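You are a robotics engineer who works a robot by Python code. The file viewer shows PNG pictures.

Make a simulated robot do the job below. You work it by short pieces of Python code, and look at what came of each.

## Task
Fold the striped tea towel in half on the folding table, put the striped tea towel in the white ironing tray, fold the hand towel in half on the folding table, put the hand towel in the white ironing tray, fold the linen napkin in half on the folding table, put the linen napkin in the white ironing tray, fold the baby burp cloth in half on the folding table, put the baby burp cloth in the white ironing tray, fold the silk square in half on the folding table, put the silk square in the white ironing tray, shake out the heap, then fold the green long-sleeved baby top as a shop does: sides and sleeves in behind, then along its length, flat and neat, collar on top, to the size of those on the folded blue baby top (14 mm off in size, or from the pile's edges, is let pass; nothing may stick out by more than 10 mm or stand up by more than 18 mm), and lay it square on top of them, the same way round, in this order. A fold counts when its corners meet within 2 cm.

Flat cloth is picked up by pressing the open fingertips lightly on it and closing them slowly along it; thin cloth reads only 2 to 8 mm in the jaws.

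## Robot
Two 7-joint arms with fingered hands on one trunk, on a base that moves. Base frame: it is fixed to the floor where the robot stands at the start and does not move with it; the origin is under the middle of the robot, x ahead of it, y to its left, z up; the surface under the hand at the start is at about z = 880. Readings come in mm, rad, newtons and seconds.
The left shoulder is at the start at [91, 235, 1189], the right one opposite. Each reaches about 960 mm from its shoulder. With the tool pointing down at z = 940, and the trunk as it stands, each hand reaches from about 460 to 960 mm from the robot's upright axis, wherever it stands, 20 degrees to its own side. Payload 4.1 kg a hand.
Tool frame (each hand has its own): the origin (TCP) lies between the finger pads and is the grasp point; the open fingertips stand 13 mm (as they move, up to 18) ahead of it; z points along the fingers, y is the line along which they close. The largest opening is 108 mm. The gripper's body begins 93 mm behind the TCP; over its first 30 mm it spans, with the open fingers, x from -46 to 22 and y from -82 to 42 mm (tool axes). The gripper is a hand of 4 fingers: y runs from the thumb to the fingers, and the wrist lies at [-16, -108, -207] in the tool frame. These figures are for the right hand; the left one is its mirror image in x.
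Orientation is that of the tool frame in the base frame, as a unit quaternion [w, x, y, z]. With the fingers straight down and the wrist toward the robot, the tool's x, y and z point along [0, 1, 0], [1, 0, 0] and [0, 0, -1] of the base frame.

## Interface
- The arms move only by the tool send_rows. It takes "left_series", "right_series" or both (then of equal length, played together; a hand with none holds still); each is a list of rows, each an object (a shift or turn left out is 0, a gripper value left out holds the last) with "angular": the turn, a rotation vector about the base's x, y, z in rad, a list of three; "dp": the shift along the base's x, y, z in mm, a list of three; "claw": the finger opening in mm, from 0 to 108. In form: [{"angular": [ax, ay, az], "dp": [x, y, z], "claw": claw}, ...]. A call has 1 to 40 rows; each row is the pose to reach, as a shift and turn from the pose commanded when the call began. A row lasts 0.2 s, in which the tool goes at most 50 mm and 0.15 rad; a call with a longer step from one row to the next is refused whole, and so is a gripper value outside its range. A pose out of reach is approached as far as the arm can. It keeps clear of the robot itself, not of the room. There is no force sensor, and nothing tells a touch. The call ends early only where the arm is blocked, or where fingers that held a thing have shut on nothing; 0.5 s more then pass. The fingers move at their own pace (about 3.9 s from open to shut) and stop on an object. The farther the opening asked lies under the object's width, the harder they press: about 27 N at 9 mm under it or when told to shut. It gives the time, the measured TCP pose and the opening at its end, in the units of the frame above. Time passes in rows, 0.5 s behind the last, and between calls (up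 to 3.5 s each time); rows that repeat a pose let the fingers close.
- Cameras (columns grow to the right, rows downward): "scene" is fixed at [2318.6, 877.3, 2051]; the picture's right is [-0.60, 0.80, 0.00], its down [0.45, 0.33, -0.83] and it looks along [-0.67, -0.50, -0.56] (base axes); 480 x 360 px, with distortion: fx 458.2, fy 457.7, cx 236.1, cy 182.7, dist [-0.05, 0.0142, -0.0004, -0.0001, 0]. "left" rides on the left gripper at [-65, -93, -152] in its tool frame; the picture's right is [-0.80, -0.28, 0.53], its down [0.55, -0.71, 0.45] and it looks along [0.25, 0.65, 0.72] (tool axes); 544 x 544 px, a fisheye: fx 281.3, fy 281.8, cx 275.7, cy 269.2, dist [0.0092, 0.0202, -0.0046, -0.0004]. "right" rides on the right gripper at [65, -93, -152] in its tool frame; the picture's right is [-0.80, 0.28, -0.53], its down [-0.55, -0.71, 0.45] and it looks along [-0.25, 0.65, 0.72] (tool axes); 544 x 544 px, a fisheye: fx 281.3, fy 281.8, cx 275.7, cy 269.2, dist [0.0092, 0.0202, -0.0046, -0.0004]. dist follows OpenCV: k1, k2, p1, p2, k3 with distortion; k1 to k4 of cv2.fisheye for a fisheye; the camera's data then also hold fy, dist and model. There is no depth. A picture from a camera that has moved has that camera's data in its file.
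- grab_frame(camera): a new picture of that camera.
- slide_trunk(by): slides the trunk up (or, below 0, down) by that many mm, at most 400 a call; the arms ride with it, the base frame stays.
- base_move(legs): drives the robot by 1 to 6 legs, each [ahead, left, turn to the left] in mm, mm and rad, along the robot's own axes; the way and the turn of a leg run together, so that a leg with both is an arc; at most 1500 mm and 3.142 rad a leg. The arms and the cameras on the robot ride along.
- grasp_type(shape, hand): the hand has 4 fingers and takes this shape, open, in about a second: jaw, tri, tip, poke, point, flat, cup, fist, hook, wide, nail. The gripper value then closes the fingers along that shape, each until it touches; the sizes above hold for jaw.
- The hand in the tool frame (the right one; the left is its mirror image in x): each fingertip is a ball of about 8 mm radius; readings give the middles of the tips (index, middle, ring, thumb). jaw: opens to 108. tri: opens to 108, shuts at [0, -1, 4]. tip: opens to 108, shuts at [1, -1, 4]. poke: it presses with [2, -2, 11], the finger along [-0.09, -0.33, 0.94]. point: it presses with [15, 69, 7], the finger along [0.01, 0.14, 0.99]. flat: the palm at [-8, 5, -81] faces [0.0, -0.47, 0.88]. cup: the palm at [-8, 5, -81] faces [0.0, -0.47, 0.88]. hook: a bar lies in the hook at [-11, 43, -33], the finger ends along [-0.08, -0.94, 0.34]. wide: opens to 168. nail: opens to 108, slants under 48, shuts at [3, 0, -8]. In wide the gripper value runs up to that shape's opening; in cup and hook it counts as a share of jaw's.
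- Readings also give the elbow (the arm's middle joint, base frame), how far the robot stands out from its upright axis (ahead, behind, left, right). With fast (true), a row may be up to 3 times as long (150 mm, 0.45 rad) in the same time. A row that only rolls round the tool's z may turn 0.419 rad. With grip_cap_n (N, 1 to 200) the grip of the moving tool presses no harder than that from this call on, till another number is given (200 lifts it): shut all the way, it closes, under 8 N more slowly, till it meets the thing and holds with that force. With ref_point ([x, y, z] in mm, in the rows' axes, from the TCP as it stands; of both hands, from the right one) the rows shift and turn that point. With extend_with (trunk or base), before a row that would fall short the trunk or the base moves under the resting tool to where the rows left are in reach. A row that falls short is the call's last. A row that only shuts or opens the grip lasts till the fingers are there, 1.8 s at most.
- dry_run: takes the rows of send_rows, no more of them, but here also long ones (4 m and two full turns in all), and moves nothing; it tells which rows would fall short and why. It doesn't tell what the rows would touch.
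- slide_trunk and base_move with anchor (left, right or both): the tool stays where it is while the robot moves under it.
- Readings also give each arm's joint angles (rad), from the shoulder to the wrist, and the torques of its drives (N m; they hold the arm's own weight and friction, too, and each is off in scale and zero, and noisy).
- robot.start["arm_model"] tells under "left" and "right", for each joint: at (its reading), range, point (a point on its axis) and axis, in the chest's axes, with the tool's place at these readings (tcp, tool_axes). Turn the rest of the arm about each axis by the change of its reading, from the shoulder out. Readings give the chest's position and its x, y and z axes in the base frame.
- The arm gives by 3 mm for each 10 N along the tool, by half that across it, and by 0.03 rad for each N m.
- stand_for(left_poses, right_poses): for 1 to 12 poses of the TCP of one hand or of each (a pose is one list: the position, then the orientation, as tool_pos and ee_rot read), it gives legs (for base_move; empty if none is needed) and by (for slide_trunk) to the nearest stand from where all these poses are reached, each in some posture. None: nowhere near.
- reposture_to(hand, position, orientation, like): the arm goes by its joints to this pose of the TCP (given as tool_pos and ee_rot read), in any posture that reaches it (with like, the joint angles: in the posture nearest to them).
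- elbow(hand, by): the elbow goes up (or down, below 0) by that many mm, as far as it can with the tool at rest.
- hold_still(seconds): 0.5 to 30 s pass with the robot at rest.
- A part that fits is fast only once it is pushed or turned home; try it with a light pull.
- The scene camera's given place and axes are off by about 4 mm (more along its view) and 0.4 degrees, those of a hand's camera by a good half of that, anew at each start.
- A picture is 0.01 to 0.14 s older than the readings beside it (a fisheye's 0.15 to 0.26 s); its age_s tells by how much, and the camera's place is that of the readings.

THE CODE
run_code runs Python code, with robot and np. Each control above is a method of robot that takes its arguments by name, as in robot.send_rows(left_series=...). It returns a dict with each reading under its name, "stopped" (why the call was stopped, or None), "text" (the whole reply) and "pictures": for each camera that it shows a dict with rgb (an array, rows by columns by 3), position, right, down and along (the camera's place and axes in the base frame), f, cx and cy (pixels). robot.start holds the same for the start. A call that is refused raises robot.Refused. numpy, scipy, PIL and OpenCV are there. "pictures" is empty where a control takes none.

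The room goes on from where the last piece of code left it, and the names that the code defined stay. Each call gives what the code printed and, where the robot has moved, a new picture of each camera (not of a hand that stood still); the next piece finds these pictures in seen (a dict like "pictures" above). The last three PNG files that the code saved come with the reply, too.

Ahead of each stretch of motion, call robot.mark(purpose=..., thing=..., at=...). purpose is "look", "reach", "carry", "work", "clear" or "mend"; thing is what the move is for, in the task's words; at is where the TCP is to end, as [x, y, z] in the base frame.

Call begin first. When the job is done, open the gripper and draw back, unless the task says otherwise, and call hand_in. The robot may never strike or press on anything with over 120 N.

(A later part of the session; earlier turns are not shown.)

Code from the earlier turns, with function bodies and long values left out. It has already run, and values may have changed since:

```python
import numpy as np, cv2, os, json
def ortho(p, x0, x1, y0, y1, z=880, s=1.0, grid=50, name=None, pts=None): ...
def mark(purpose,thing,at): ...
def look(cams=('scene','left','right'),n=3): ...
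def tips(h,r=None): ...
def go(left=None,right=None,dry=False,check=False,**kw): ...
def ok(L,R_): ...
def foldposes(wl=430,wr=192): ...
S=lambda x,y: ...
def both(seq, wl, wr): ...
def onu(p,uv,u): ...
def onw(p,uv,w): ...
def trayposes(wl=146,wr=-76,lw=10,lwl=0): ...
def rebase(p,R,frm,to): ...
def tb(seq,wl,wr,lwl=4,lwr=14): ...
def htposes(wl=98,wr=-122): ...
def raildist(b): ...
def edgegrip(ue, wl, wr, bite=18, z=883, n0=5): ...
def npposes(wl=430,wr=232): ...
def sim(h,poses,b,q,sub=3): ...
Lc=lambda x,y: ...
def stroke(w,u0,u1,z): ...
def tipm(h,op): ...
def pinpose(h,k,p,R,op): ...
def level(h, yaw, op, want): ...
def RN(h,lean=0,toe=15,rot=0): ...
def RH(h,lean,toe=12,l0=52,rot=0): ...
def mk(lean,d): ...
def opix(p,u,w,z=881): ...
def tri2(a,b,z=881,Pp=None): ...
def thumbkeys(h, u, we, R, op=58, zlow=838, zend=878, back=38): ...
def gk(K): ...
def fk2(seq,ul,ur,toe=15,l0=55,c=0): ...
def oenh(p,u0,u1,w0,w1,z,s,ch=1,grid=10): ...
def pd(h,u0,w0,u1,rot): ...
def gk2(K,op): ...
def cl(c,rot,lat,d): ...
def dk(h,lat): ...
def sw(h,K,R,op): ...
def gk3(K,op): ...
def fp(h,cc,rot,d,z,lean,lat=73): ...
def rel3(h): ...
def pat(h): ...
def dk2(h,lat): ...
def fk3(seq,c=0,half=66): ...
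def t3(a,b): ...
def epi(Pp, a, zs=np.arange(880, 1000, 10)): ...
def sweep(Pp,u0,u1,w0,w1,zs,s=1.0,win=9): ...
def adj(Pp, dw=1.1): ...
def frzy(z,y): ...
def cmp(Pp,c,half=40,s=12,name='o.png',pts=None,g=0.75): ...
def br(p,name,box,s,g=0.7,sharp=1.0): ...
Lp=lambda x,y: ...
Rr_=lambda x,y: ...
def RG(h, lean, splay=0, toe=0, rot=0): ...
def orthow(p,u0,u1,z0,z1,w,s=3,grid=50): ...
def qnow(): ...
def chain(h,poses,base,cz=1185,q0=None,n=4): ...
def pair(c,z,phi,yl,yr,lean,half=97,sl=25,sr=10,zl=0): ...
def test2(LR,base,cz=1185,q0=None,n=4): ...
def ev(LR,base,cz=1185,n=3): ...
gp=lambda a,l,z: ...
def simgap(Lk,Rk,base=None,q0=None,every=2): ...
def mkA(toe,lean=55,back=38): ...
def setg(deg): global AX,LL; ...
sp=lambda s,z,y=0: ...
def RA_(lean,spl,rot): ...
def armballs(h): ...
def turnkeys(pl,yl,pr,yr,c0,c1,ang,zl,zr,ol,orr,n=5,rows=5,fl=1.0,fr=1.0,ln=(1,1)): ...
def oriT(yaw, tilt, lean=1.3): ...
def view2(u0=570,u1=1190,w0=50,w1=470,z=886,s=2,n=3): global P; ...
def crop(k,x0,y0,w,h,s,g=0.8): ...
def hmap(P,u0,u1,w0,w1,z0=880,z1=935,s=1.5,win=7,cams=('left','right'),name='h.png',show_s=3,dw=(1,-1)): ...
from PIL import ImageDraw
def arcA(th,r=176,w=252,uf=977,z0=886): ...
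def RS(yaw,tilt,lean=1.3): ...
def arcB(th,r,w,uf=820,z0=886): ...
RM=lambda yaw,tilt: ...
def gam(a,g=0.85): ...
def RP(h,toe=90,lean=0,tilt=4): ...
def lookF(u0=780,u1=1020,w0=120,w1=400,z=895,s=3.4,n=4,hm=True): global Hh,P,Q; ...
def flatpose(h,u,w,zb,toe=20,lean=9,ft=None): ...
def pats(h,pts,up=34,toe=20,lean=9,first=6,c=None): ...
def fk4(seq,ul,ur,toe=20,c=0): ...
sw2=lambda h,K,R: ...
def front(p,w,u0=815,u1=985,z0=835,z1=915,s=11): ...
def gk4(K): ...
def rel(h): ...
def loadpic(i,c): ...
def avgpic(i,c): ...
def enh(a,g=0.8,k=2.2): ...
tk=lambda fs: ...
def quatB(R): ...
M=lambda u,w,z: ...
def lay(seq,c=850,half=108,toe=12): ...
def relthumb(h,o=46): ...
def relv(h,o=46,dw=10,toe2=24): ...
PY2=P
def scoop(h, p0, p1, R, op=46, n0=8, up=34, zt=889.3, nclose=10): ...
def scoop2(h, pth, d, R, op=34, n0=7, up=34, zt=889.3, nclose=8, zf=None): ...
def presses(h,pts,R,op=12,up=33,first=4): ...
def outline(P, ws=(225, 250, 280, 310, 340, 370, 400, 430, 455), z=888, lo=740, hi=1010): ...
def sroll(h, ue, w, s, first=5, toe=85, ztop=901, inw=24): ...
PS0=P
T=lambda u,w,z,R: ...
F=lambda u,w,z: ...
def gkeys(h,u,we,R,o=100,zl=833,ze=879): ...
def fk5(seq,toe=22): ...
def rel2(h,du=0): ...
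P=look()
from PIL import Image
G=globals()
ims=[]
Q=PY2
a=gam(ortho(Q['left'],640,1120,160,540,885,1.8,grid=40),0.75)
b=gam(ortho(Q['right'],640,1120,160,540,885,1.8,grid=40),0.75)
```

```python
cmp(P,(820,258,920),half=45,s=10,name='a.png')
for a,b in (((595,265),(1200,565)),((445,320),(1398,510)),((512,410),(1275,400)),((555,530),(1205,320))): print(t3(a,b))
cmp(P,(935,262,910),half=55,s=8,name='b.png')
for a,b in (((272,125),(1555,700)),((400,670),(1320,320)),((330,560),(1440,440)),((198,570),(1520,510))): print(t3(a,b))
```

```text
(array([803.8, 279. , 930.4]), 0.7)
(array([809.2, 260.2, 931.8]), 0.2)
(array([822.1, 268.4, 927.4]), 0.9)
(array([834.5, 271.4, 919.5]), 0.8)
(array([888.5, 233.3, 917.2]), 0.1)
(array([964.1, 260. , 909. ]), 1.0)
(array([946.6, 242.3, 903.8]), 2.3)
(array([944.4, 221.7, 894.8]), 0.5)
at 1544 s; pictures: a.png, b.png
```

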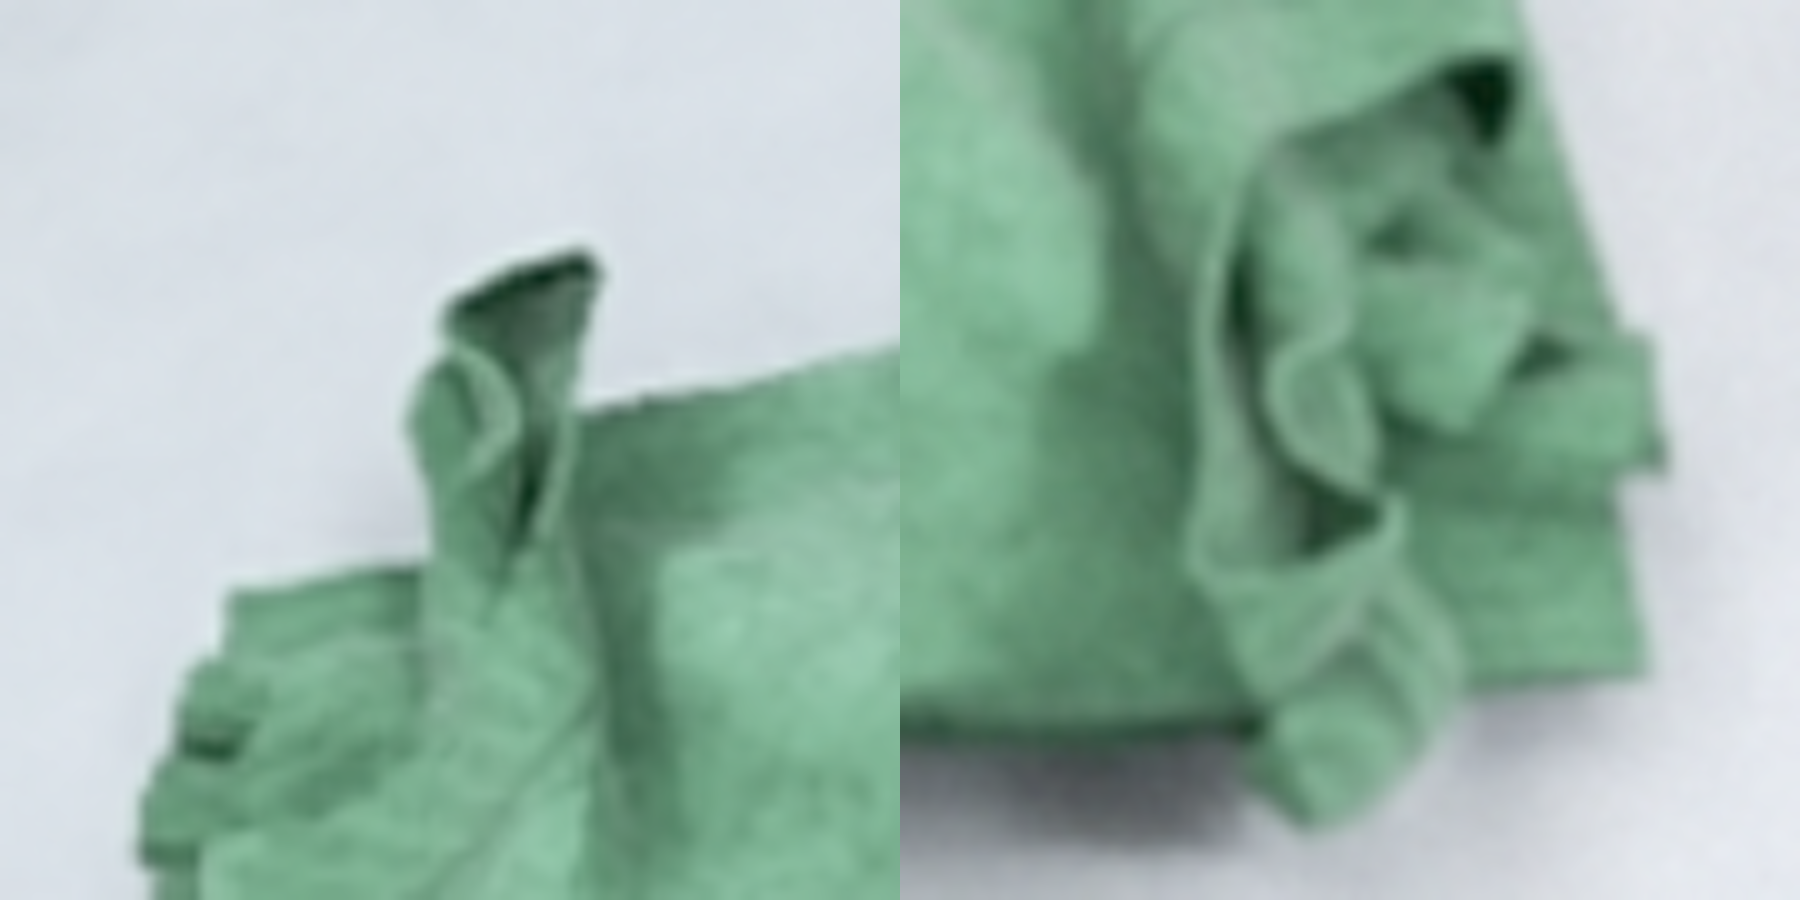

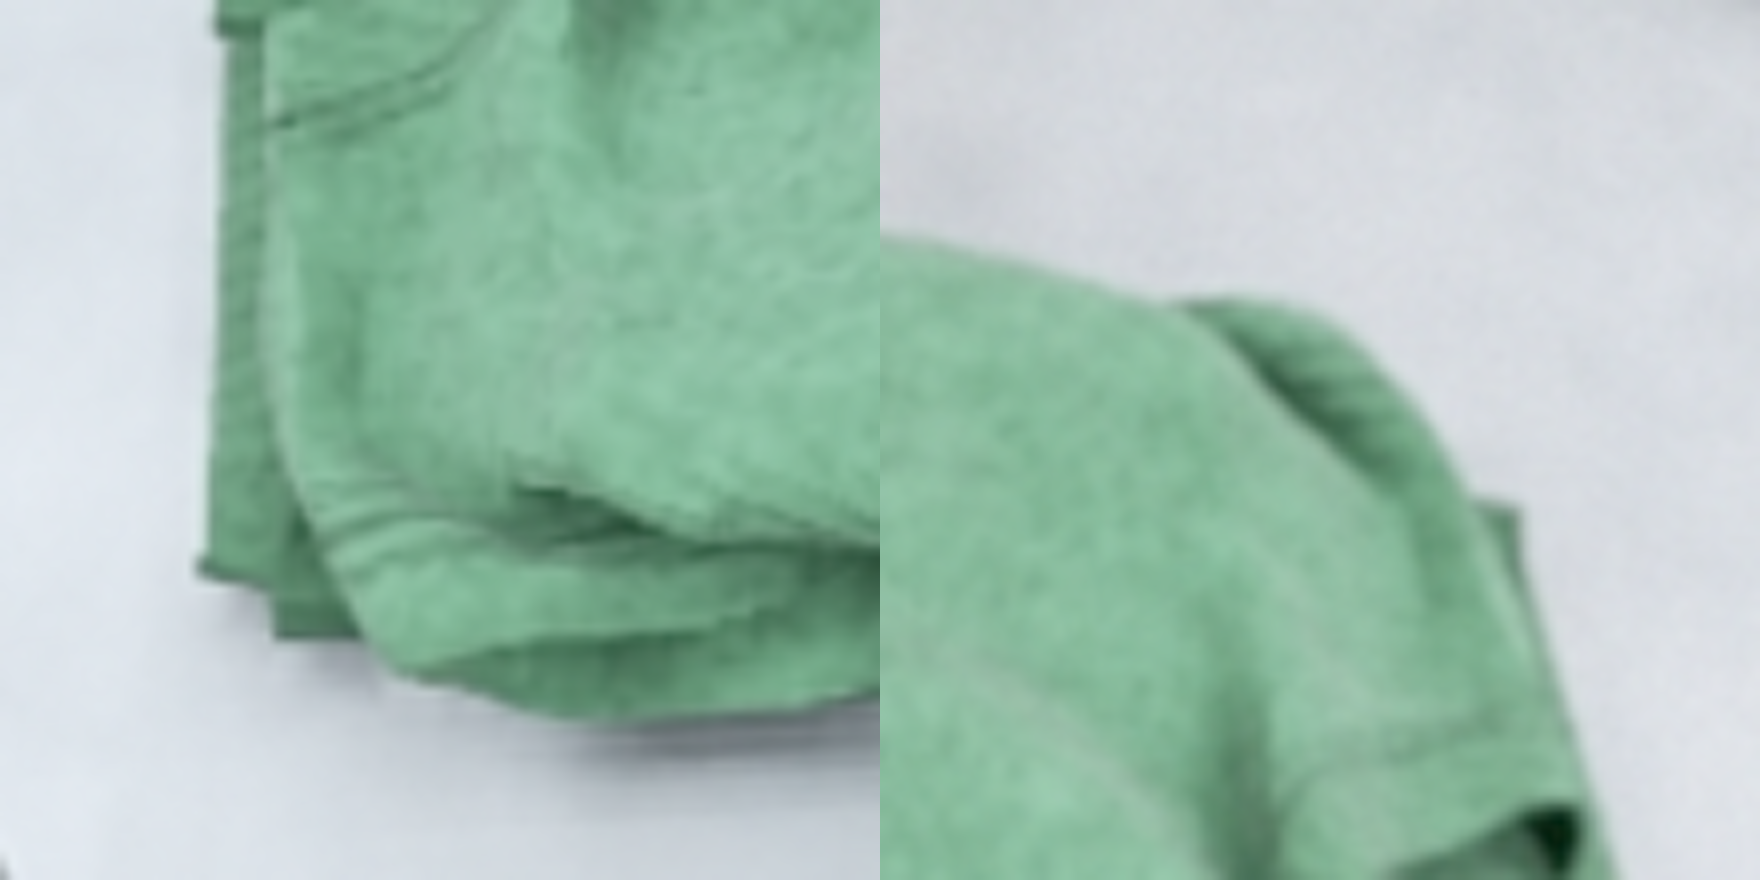

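```python
RL=RP('left',toe=18,lean=0); RR=RP('right',toe=18,lean=0)
Lk=[(7,(940,252,950),RL,48),(4,(938,251,911.5),None,48),(10,(938,251,911.5),None,0),(3,None,None,0)]
Rk=[(7,(801,266,958),RR,46),(4,(802,266,922.5),None,46),(10,(802,266,922.5),None,0),(3,None,None,0)]
print(simgap(Lk,Rk), ok(Lk,Rk))
for h,K,R_,o in (('left',Lk,RL,48),('right',Rk,RR,46)):
    print(h,np.round(np.array(K[1][1])+tipm(h,o)@R_.T,1).tolist(), np.round(np.array(K[1][1])+tipm(h,0)@R_.T,1).tolist())
```

```text
('err', 0, 'mg', np.float64(0.78), 'min gap', 32, 'lowest elbow', 1118) OK
left [[919.4, 223.8, 908.1], [937.3, 217.6, 906.8], [954.7, 211.9, 909.5], [950.2, 280.8, 908.8]] [[926.7, 246.3, 908.1], [944.7, 240.4, 906.8], [962.1, 234.8, 909.5], [939.6, 259.9, 908.6]]
right [[820.3, 239.8, 919.1], [802.4, 233.5, 917.8], [785.0, 227.9, 920.5], [790.3, 294.9, 919.8]] [[813.3, 261.3, 919.1], [795.3, 255.4, 917.8], [777.9, 249.8, 920.5], [800.4, 274.9, 919.6]]
at 1544 s; pictures: scene
```

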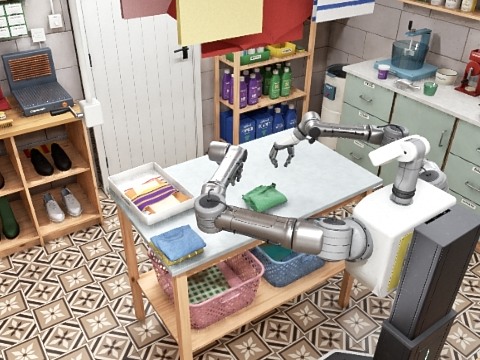

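```python
for tl,tr_ in ((25,25),(30,24),(30,30)):
    RL=RP('left',toe=tl,lean=0); RR=RP('right',toe=tr_,lean=0)
    Lk=[(7,(940,252,950),RL,48),(4,(938,251,911.5),None,48),(10,(938,251,911.5),None,0),(3,None,None,0)]
    Rk=[(7,(799,266,958),RR,46),(4,(800,266,922.5),None,46),(10,(800,266,922.5),None,0),(3,None,None,0)]
    La=[(4,(938,268,955),None,0),(4,(938,318,990),RH('left',8,toe=tl,l0=55),0),(4,(938,378,995),RH('left',20,toe=tl,l0=55),0),(4,(938,435,965),RH('left',34,toe=tl,l0=55),0),(4,(938,474,915),RH('left',48,toe=22,l0=55),0),(3,(938,482,893),RH('left',52,toe=22,l0=55),0)]
    Ra=[(4,(800,280,955),None,0),(4,(800,323,982),RH('right',8,toe=tr_,l0=55),0),(4,(800,376,985),RH('right',20,toe=tr_,l0=55),0),(4,(800,427,958),RH('right',34,toe=tr_,l0=55),0),(4,(800,461,916),RH('right',48,toe=22,l0=55),0),(3,(800,469,898),RH('right',52,toe=22,l0=55),0)]
    print(tl,tr_,simgap(Lk,Rk),simgap(Lk+La,Rk+Ra), ok(Lk+La,Rk+Ra))
print(np.round(RH('left',0,toe=25,l0=55),2), np.round(RP('left',toe=25),2))
```

```text
25 25 ('err', 0, 'mg', np.float64(0.79), 'min gap', 60, 'lowest elbow', 1122) ('err', 0, 'mg', np.float64(0.17), 'min gap', 59, 'lowest elbow', 905) OK
30 24 ('err', 0, 'mg', np.float64(0.79), 'min gap', 67, 'lowest elbow', 1124) ('err', 0, 'mg', np.float64(0.18), 'min gap', 66, 'lowest elbow', 878) OK
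30 30 ('err', 0, 'mg', np.float64(0.81), 'min gap', 78, 'lowest elbow', 1124) ('err', 0, 'mg', np.float64(0.18), 'min gap', 78, 'lowest elbow', 878) OK
[[ 0.91 -0.24 -0.35]
 [-0.24 -0.97  0.04]
 [-0.35  0.04 -0.94]] [[ 0.9  -0.42 -0.06]
 [-0.42 -0.91  0.03]
 [-0.07  0.   -1.  ]]
at 1544 s; pictures: scene
```

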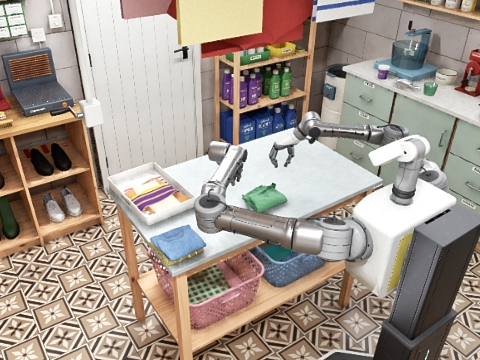

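```python
tl=tr_=25
RL=RP('left',toe=tl,lean=0); RR=RP('right',toe=tr_,lean=0)
Lk=[(7,(940,252,950),RL,48),(4,(938,251,911.5),None,48),(10,(938,251,911.5),None,0),(3,None,None,0)]
Rk=[(7,(799,266,958),RR,46),(4,(800,266,922.5),None,46),(10,(800,266,922.5),None,0),(3,None,None,0)]
mark('mend','green long-sleeved baby top',(938,251,911.5))
r=go(Lk,Rk,check=True,grip_cap_n=12)
```

```text
t 1550.3 stopped None base [880.4 998.1 -90. ] chest z 1176.8
  left [938.4 250.7 911.1] off cmd [ 0.4 -0.3 -0.4] rot 0.002 open 5.5 q [ 1.22  0.73 -1.22  1.64  0.96 -0.99  0.86]
  right [799.5 265.9 922.3] off cmd [-0.5 -0.1 -0.2] rot 0.006 open 7.3 q [ 1.23  0.8  -1.24  1.72  0.98 -0.99  0.89]
at 1550 s; pictures: scene, right, left
```

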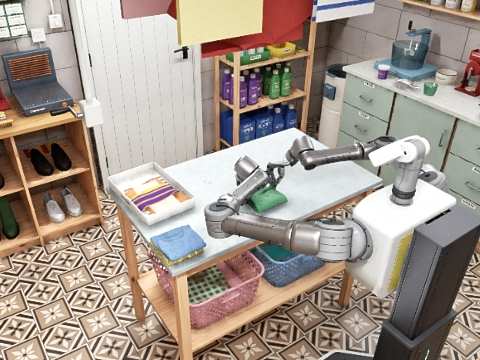

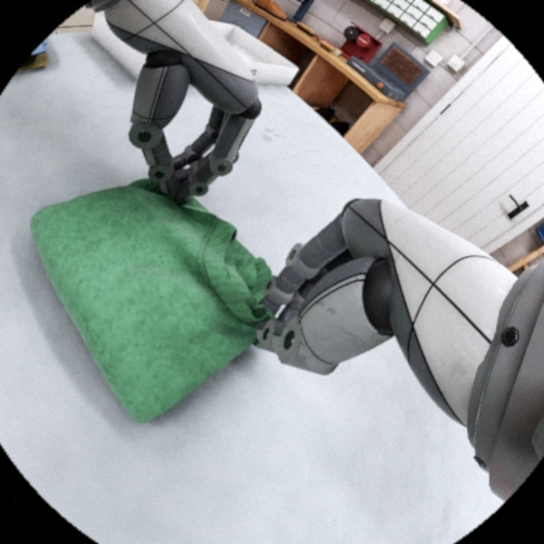

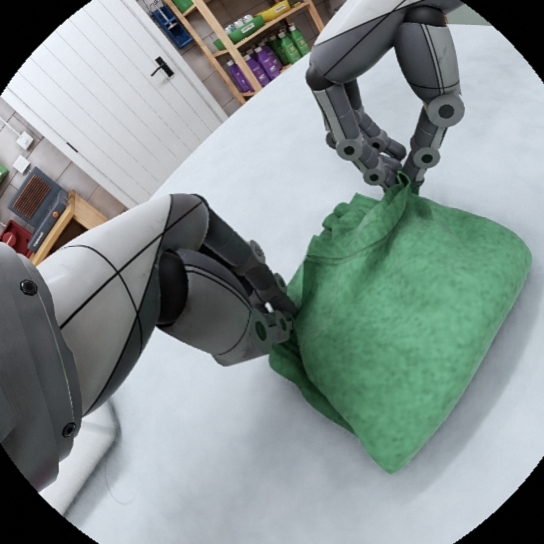

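```python
La=[(4,(938,264,952),None,0),(4,(938,312,986),RH('left',8,toe=tl,l0=55),0),(4,(938,372,993),RH('left',20,toe=tl,l0=55),0),(4,(938,430,965),RH('left',34,toe=tl,l0=55),0),(4,(938,470,917),RH('left',48,toe=22,l0=55),0),(3,(938,478,896),RH('left',52,toe=22,l0=55),0)]
Ra=[(4,(800,277,952),None,0),(4,(800,318,978),RH('right',8,toe=tr_,l0=55),0),(4,(800,371,982),RH('right',20,toe=tr_,l0=55),0),(4,(800,423,958),RH('right',34,toe=tr_,l0=55),0),(4,(800,458,917),RH('right',48,toe=22,l0=55),0),(3,(800,466,899),RH('right',52,toe=22,l0=55),0)]
mark('mend','green long-sleeved baby top',(938,478,896))
r=go(La[:3],Ra[:3],check=True)
```

```text
ENDED EARLY stopped in row 6 (left hand): the held thing left the tool; the commanded pose is now the measured one []
t 1552.1 stopped stopped in row 6 (left hand): the held thing left the tool; the commanded pose is now the measured one base [880.4 998.1 -90. ] chest z 1179.5
  left [938.4 276.  964.6] off cmd [0. 0. 0.] rot 0.000 open 0.0 q [ 1.2   0.82 -1.15  1.82  0.92 -1.01  1.02]
  right [799.7 286.6 961.3] off cmd [0. 0. 0.] rot 0.000 open 3.9 q [ 1.21  0.88 -1.19  1.86  0.94 -0.98  1.03]
at 1552 s; pictures: scene, right, left
```

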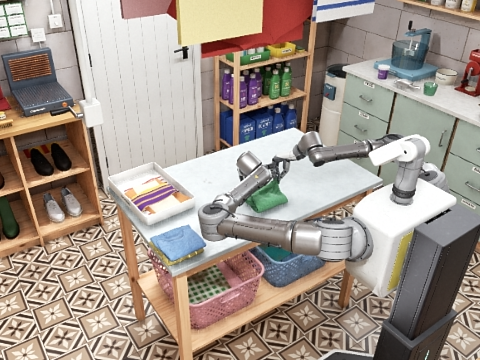

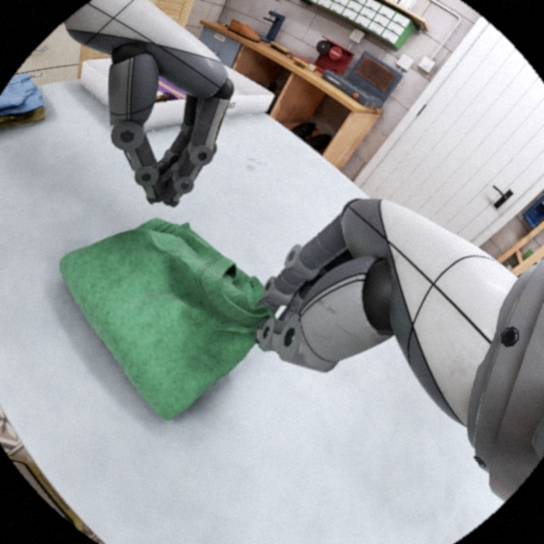

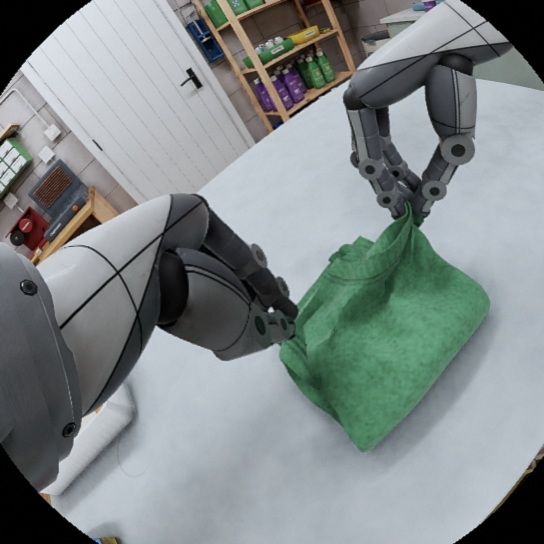

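```python
P=look(('left','right'))
cmp(P,(890,260,920),half=100,s=4.4,name='a.png')
print(tips('right'))
```

```text
[[811.96402217 281.16070021 958.74612554]
 [795.17580693 273.28381559 957.47706383]
 [776.94953138 271.19067713 957.81120609]
 [799.50555069 292.24013056 960.27016991]]
at 1552 s; pictures: a.png
```

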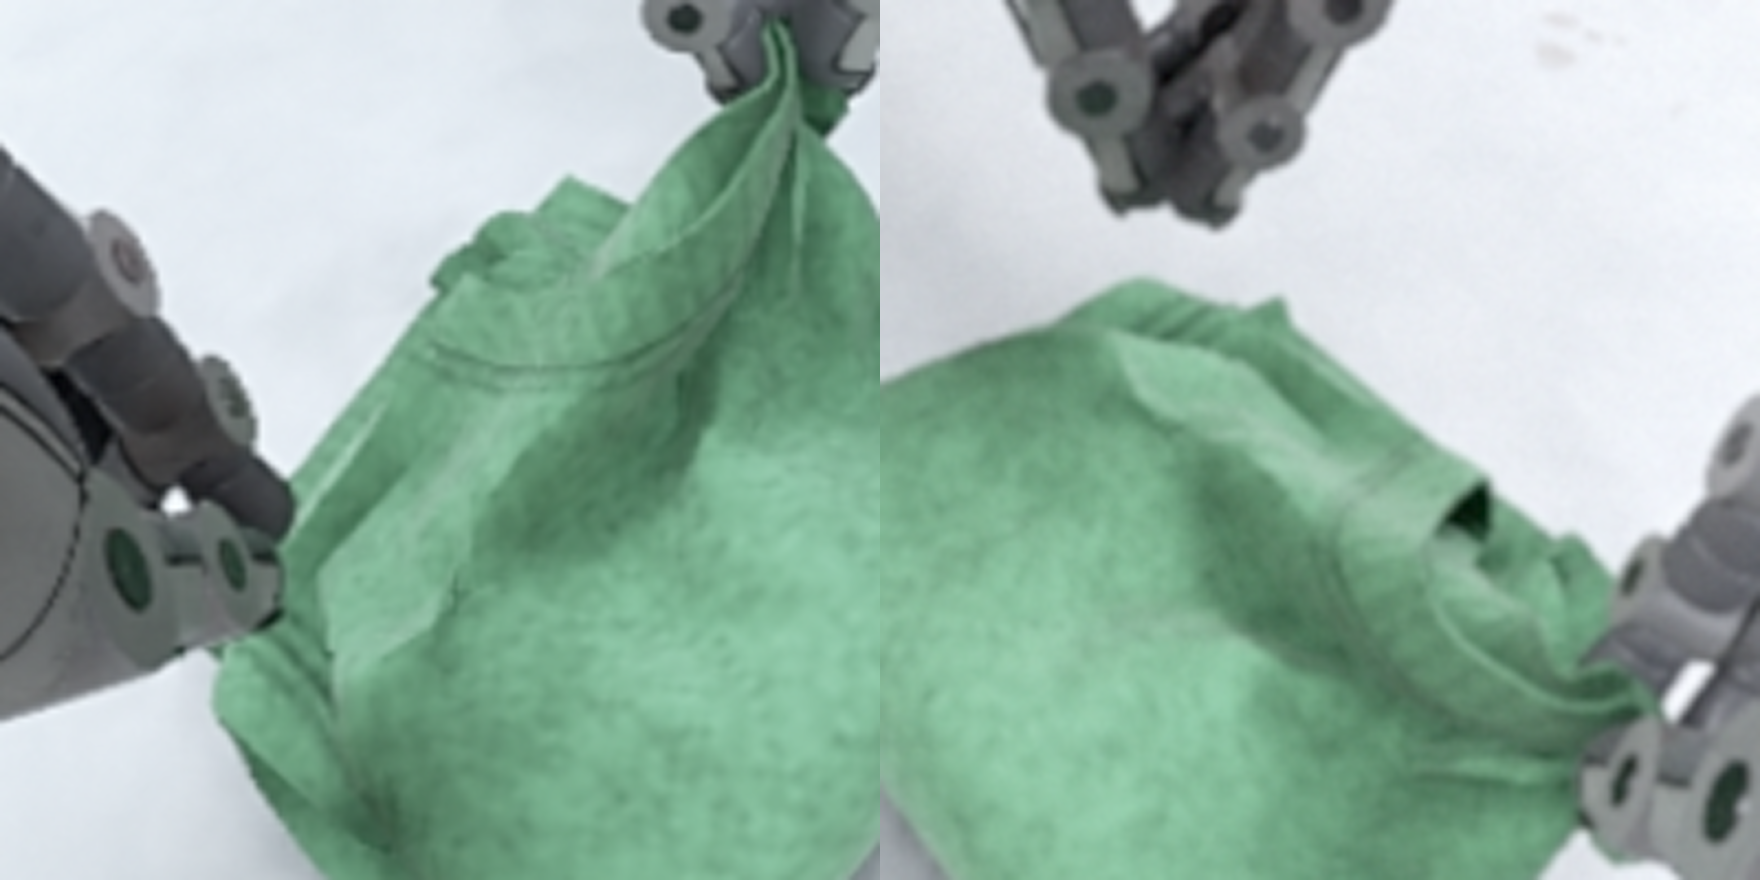

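```python
for a,b in (((470,280),(1485,480)),((320,580),(1125,375)),((215,690),(1140,282)),((410,340),(1425,445)),((445,610),(1190,440))): print(t3(a,b))
a=gam(ortho(P['left'],820,1000,190,380,908,4,grid=20),0.75); b=gam(ortho(P['right'],820,1000,190,380,908,4,grid=20),0.75)
Image.fromarray(np.hstack([a,b])).save('a.png')
```

```text
(array([861.9, 243.1, 928.2]), 0.5)
(array([925.5, 277.9, 927.4]), 10.0)
(array([954.9, 257.8, 908.8]), 1.9)
(array([878. , 240.7, 922.2]), 2.4)
(array([912.5, 277. , 906.8]), 0.9)
at 1552 s; pictures: a.png
```

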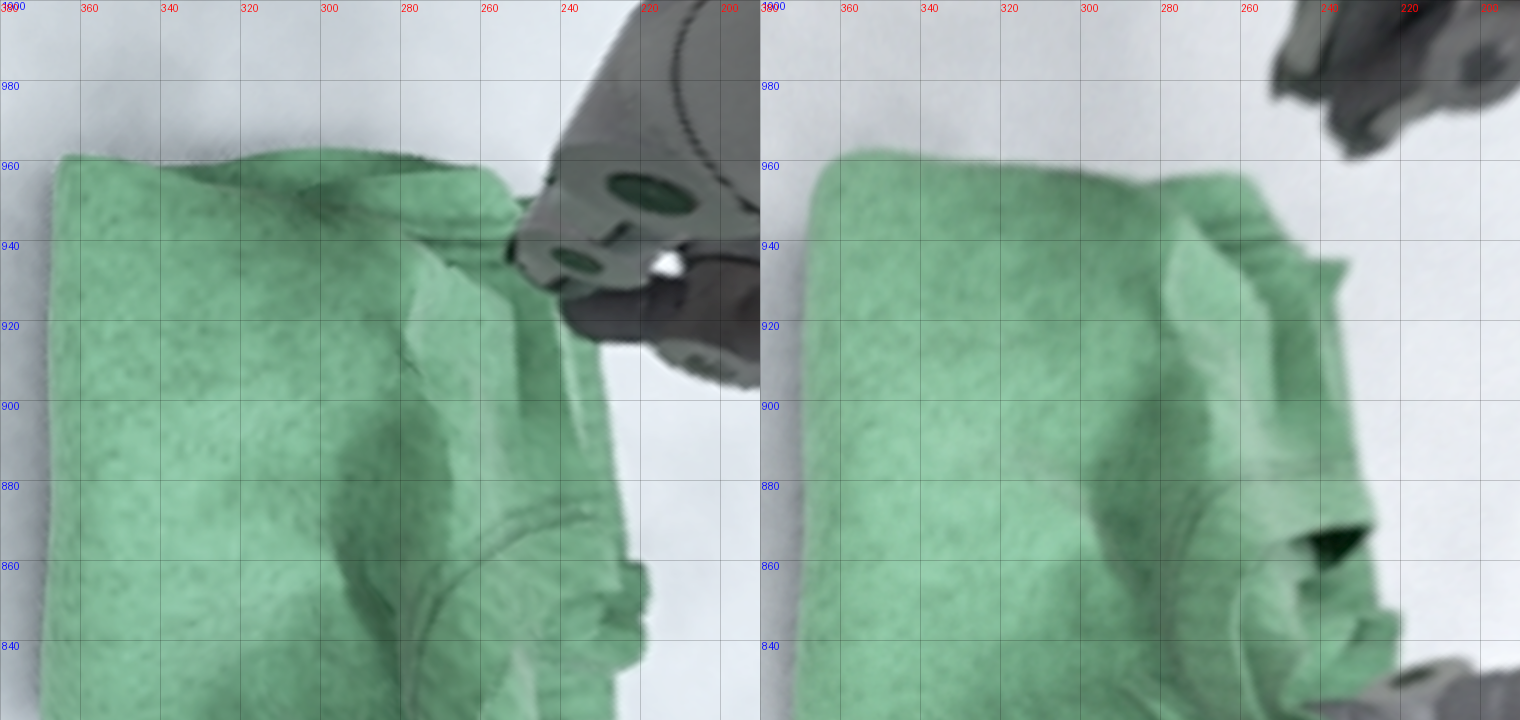

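```python
Lk=[(8,(940,272,985),RP('left',toe=25),64)]
Rk=[(4,(800,305,974),None,0),(4,(800,334,984),RH('right',8,toe=tr_,l0=55),0)]
print(simgap(Lk,Rk))
mark('mend','green long-sleeved baby top',(800,334,984))
r=go(Lk,Rk,check=True)
P=look(('left','right'))
cmp(P,(890,290,930),half=100,s=4.4,name='a.png')
```

```text
('err', 0, 'mg', np.float64(0.44), 'min gap', 77, 'lowest elbow', 1114)
t 1554.4 stopped None base [880.4 998.1 -90. ] chest z 1179.5
  left [939.9 272.1 985.1] off cmd [-0.1  0.1  0.1] rot 0.005 open 54.2 q [ 1.3   0.8  -1.18  1.76  1.04 -1.09  0.89]
  right [800.1 334.3 984.5] off cmd [0.1 0.3 0.5] rot 0.003 open 4.3 q [ 1.04  0.96 -1.08  2.09  0.7  -0.98  1.32]
at 1554 s; pictures: scene, right, left, a.png
```

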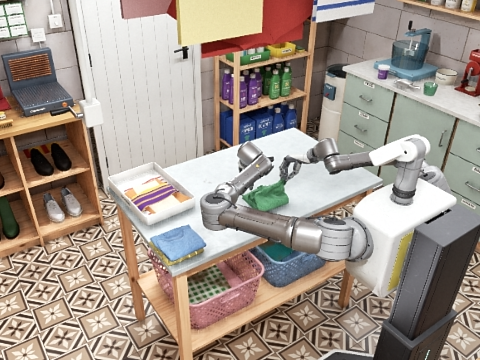

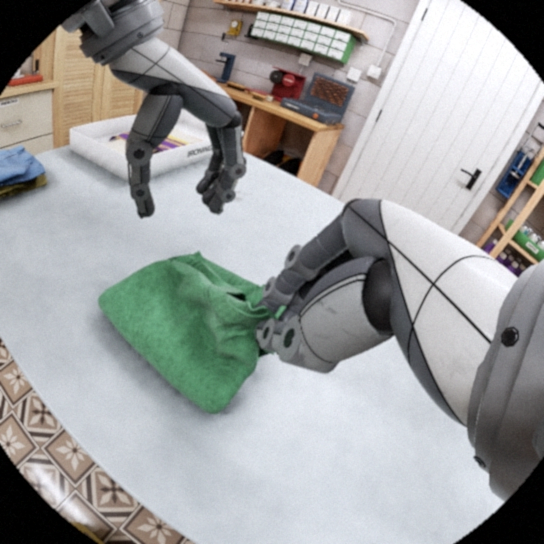

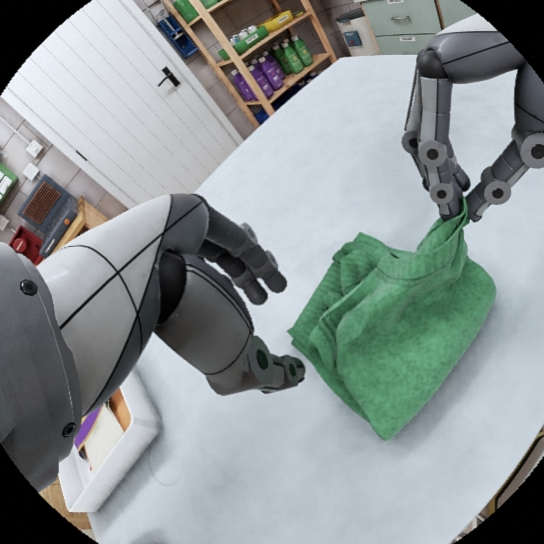

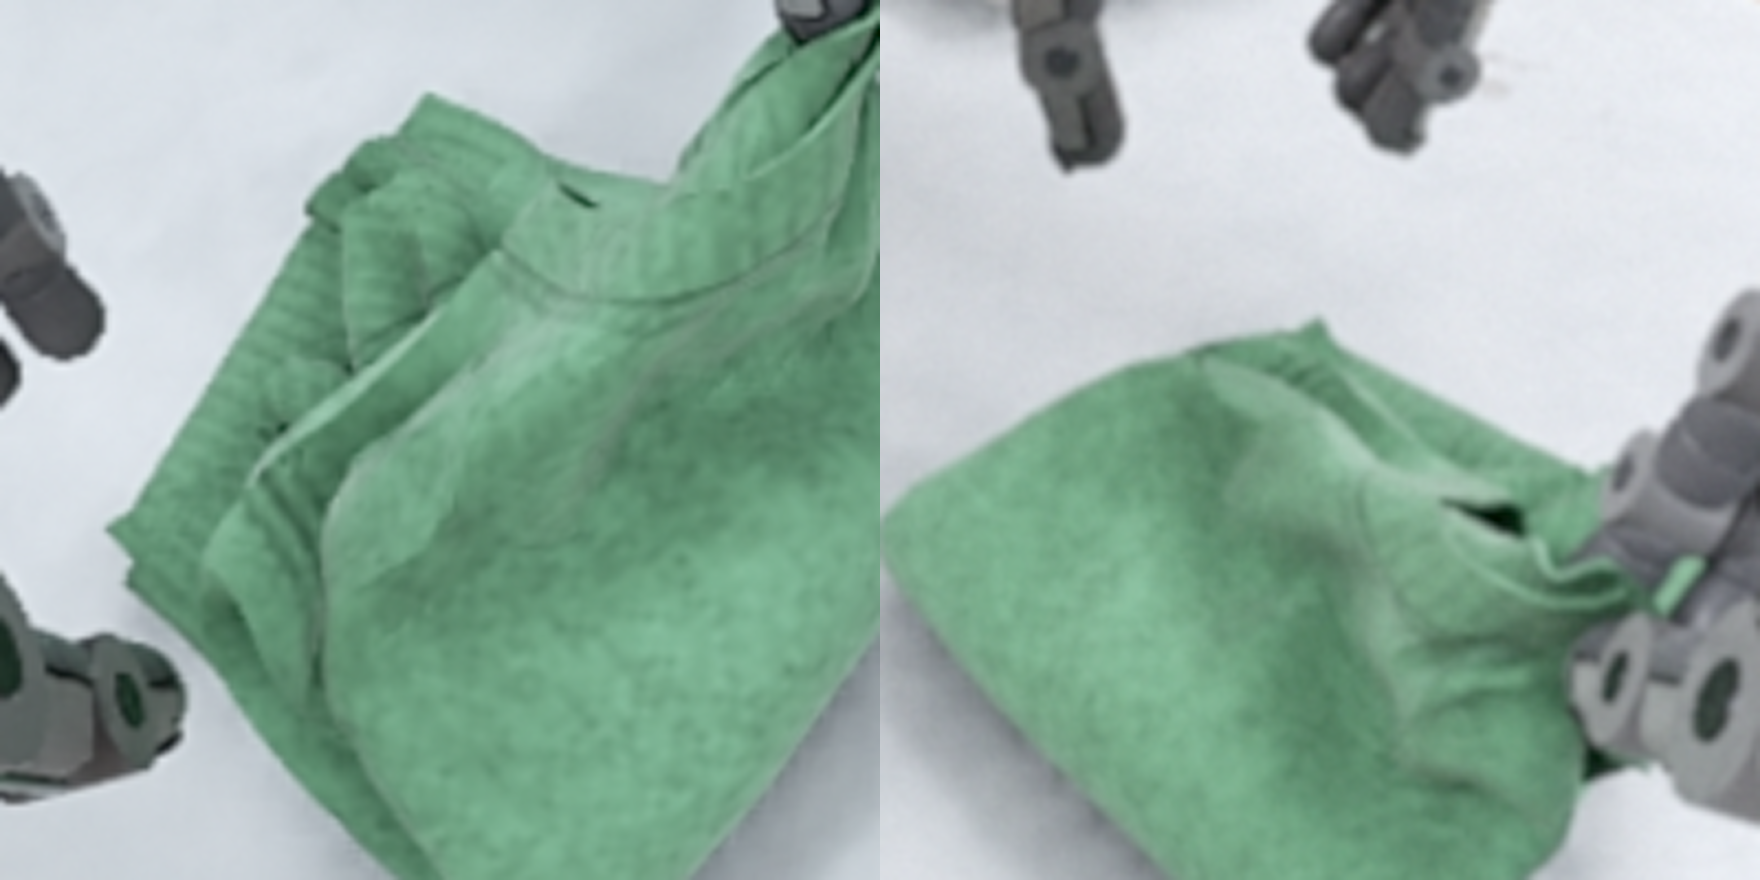

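```python
for a,b in (((552,180),(1505,492)),((500,250),(1420,465)),((262,472),(1325,365)),((108,528),(1322,320)),((205,555),(1280,335)),((350,465),(1290,400))): print(t3(a,b))
pts=[(u,w,z) for u,w,z in ((900,275,930),(920,270,915),(940,265,908))]
a=gam(ortho(P['left'],800,1000,190,400,918,3.6,grid=20),0.75); b=gam(ortho(P['right'],800,1000,190,400,918,3.6,grid=20),0.75)
Image.fromarray(np.hstack([a,b])).save('a.png')
```

```text
(array([844.5, 288.4, 951.5]), 2.2)
(array([861.8, 290. , 949.6]), 5.0)
(array([913.9, 257.5, 918.5]), 1.1)
(array([944.1, 218.7, 891.3]), 0.5)
(array([933.6, 254.2, 912.5]), 0.6)
(array([904.9, 280. , 929.2]), 3.5)
at 1554 s; pictures: a.png
```

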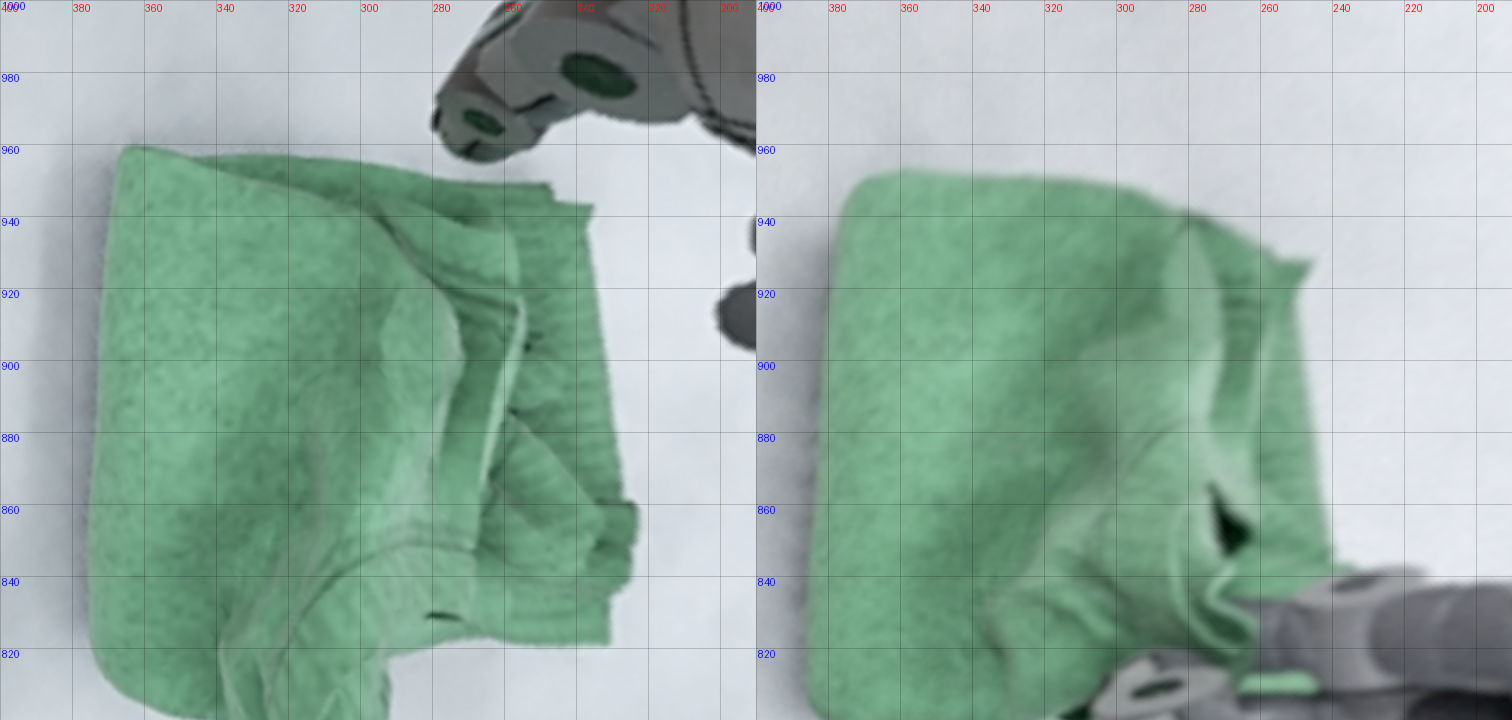

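```python
RL=RP('left',toe=25,lean=-18)
Lk=[(4,(926,264,950),RL,64),(3,(924,267,921.5),None,64),(12,(923,276,913.5),None,0),(3,None,None,0)]
for K,o in ((Lk[1],64),(Lk[2],0)): print(np.round(np.array(K[1])+tipm('left',o)@RL.T,1).tolist())
print(simgap(Lk,None))
mark('mend','green long-sleeved baby top',(923,276,913.5))
r=go(Lk,None,check=True)
```

```text
[[900.2, 237.9, 906.1], [917.3, 229.7, 904.7], [933.5, 221.3, 907.3], [943.6, 300.6, 931.3]]
[[911.8, 274.0, 907.8], [929.2, 266.3, 906.6], [945.4, 257.8, 909.2], [925.9, 285.1, 913.5]]
('err', 0, 'mg', np.float64(0.44), 'min gap', 67, 'lowest elbow', 1111)
t 1559.5 stopped None base [880.4 998.1 -90. ] chest z 1179.5
  left [922.3 276.5 914.1] off cmd [-0.7  0.5  0.6] rot 0.003 open 8.2 q [ 1.34  0.61 -1.24  1.46  1.29 -1.24  0.73]
  right [799.5 334.5 984.5] off cmd [-0.5  0.5  0.5] rot 0.003 open 2.3 q [ 1.04  0.96 -1.08  2.09  0.7  -0.98  1.32]
at 1560 s; pictures: scene, left
```

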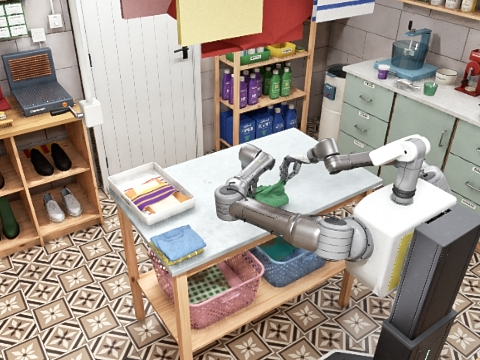

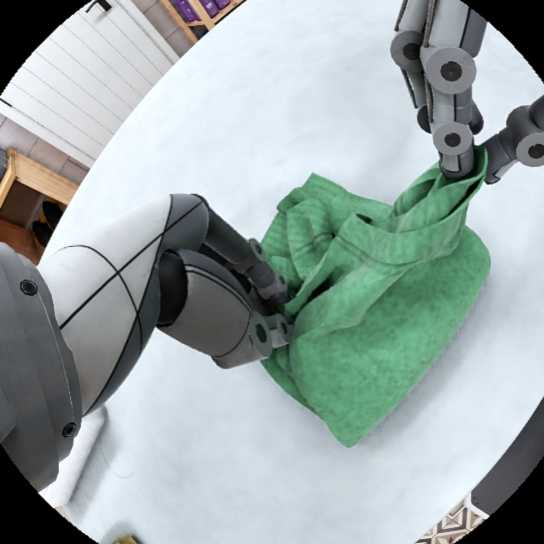

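```python
Lk=[(4,(926,286,950),RP('left',toe=25,lean=-8),0),(4,(933,325,980),RH('left',8,toe=tl,l0=55),0),(4,(936,372,986),RH('left',20,toe=tl,l0=55),0)]
Rk=[(8,(800,337,984),None,0),(4,(800,373,984),RH('right',20,toe=tr_,l0=55),0)]
print(simgap(Lk,Rk))
mark('mend','green long-sleeved baby top',(936,372,986))
r=go(Lk,Rk,check=True)
```

```text
('err', 0, 'mg', np.float64(0.28), 'min gap', 73, 'lowest elbow', 1068)
t 1562.8 stopped None base [880.4 998.1 -90. ] chest z 1179.5
  left [936.5 372.4 986.3] off cmd [0.5 0.4 0.3] rot 0.006 open 5.3 q [ 0.9   0.92 -1.07  2.24  0.3  -1.06  1.43]
  right [800.4 373.5 984.5] off cmd [0.4 0.5 0.5] rot 0.006 open 2.3 q [ 0.89  0.97 -1.07  2.25  0.32 -1.01  1.43]
at 1563 s; pictures: scene, right, left
```

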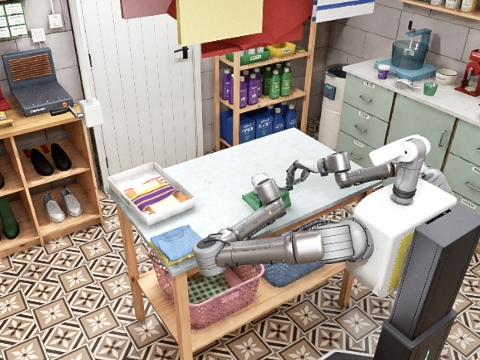

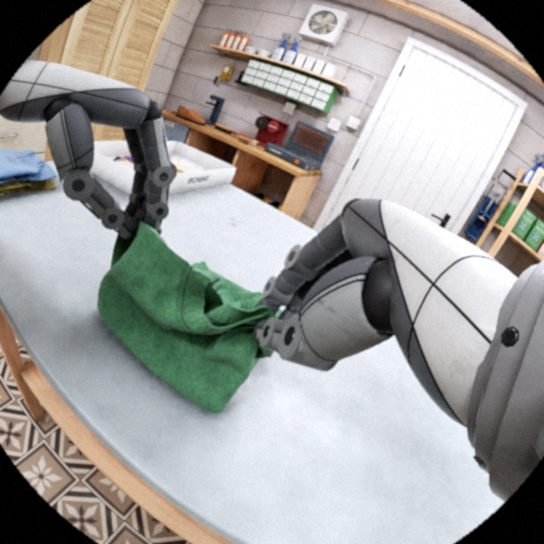

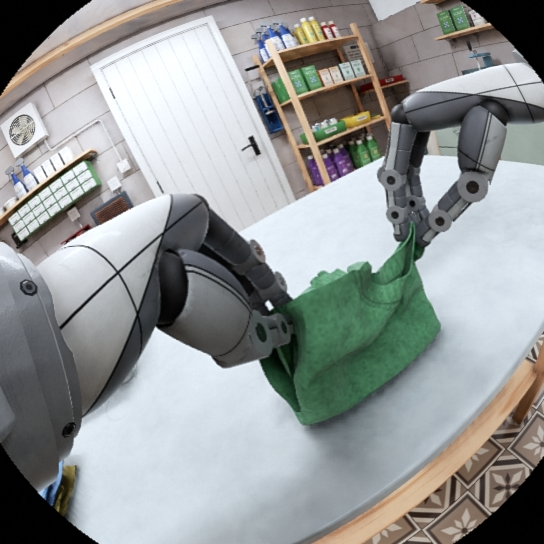

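```python
Lk=[(4,(938,430,963),RH('left',34,toe=tl,l0=55),0),(4,(939,469,920),RH('left',46,toe=22,l0=55),0),(3,(940,478,899),RH('left',50,toe=22,l0=55),0)]
Rk=[(4,(800,428,962),RH('right',34,toe=tr_,l0=55),0),(4,(800,467,920),RH('right',46,toe=22,l0=55),0),(3,(800,476,899),RH('right',50,toe=22,l0=55),0)]
print(simgap(Lk,Rk))
mark('mend','green long-sleeved baby top',(940,478,899))
r=go(Lk,Rk,check=True)
P=look(('left','right'))
cmp(P,(870,400,895),half=130,s=3.4,name='a.png')
```

```text
('err', 0, 'mg', np.float64(0.18), 'min gap', 92, 'lowest elbow', 910)
t 1566.2 stopped None base [880.4 998.1 -90. ] chest z 1179.8
  left [940.  479.2 899.4] off cmd [0.  1.2 0.4] rot 0.005 open 5.3 q [ 0.36  0.78 -1.17  2.2  -0.91 -0.95  1.58]
  right [800.5 476.6 899.9] off cmd [0.5 0.6 0.9] rot 0.002 open 3.0 q [ 0.31  0.8  -1.11  2.2  -0.92 -0.89  1.59]
at 1566 s; pictures: scene, right, left, a.png
```

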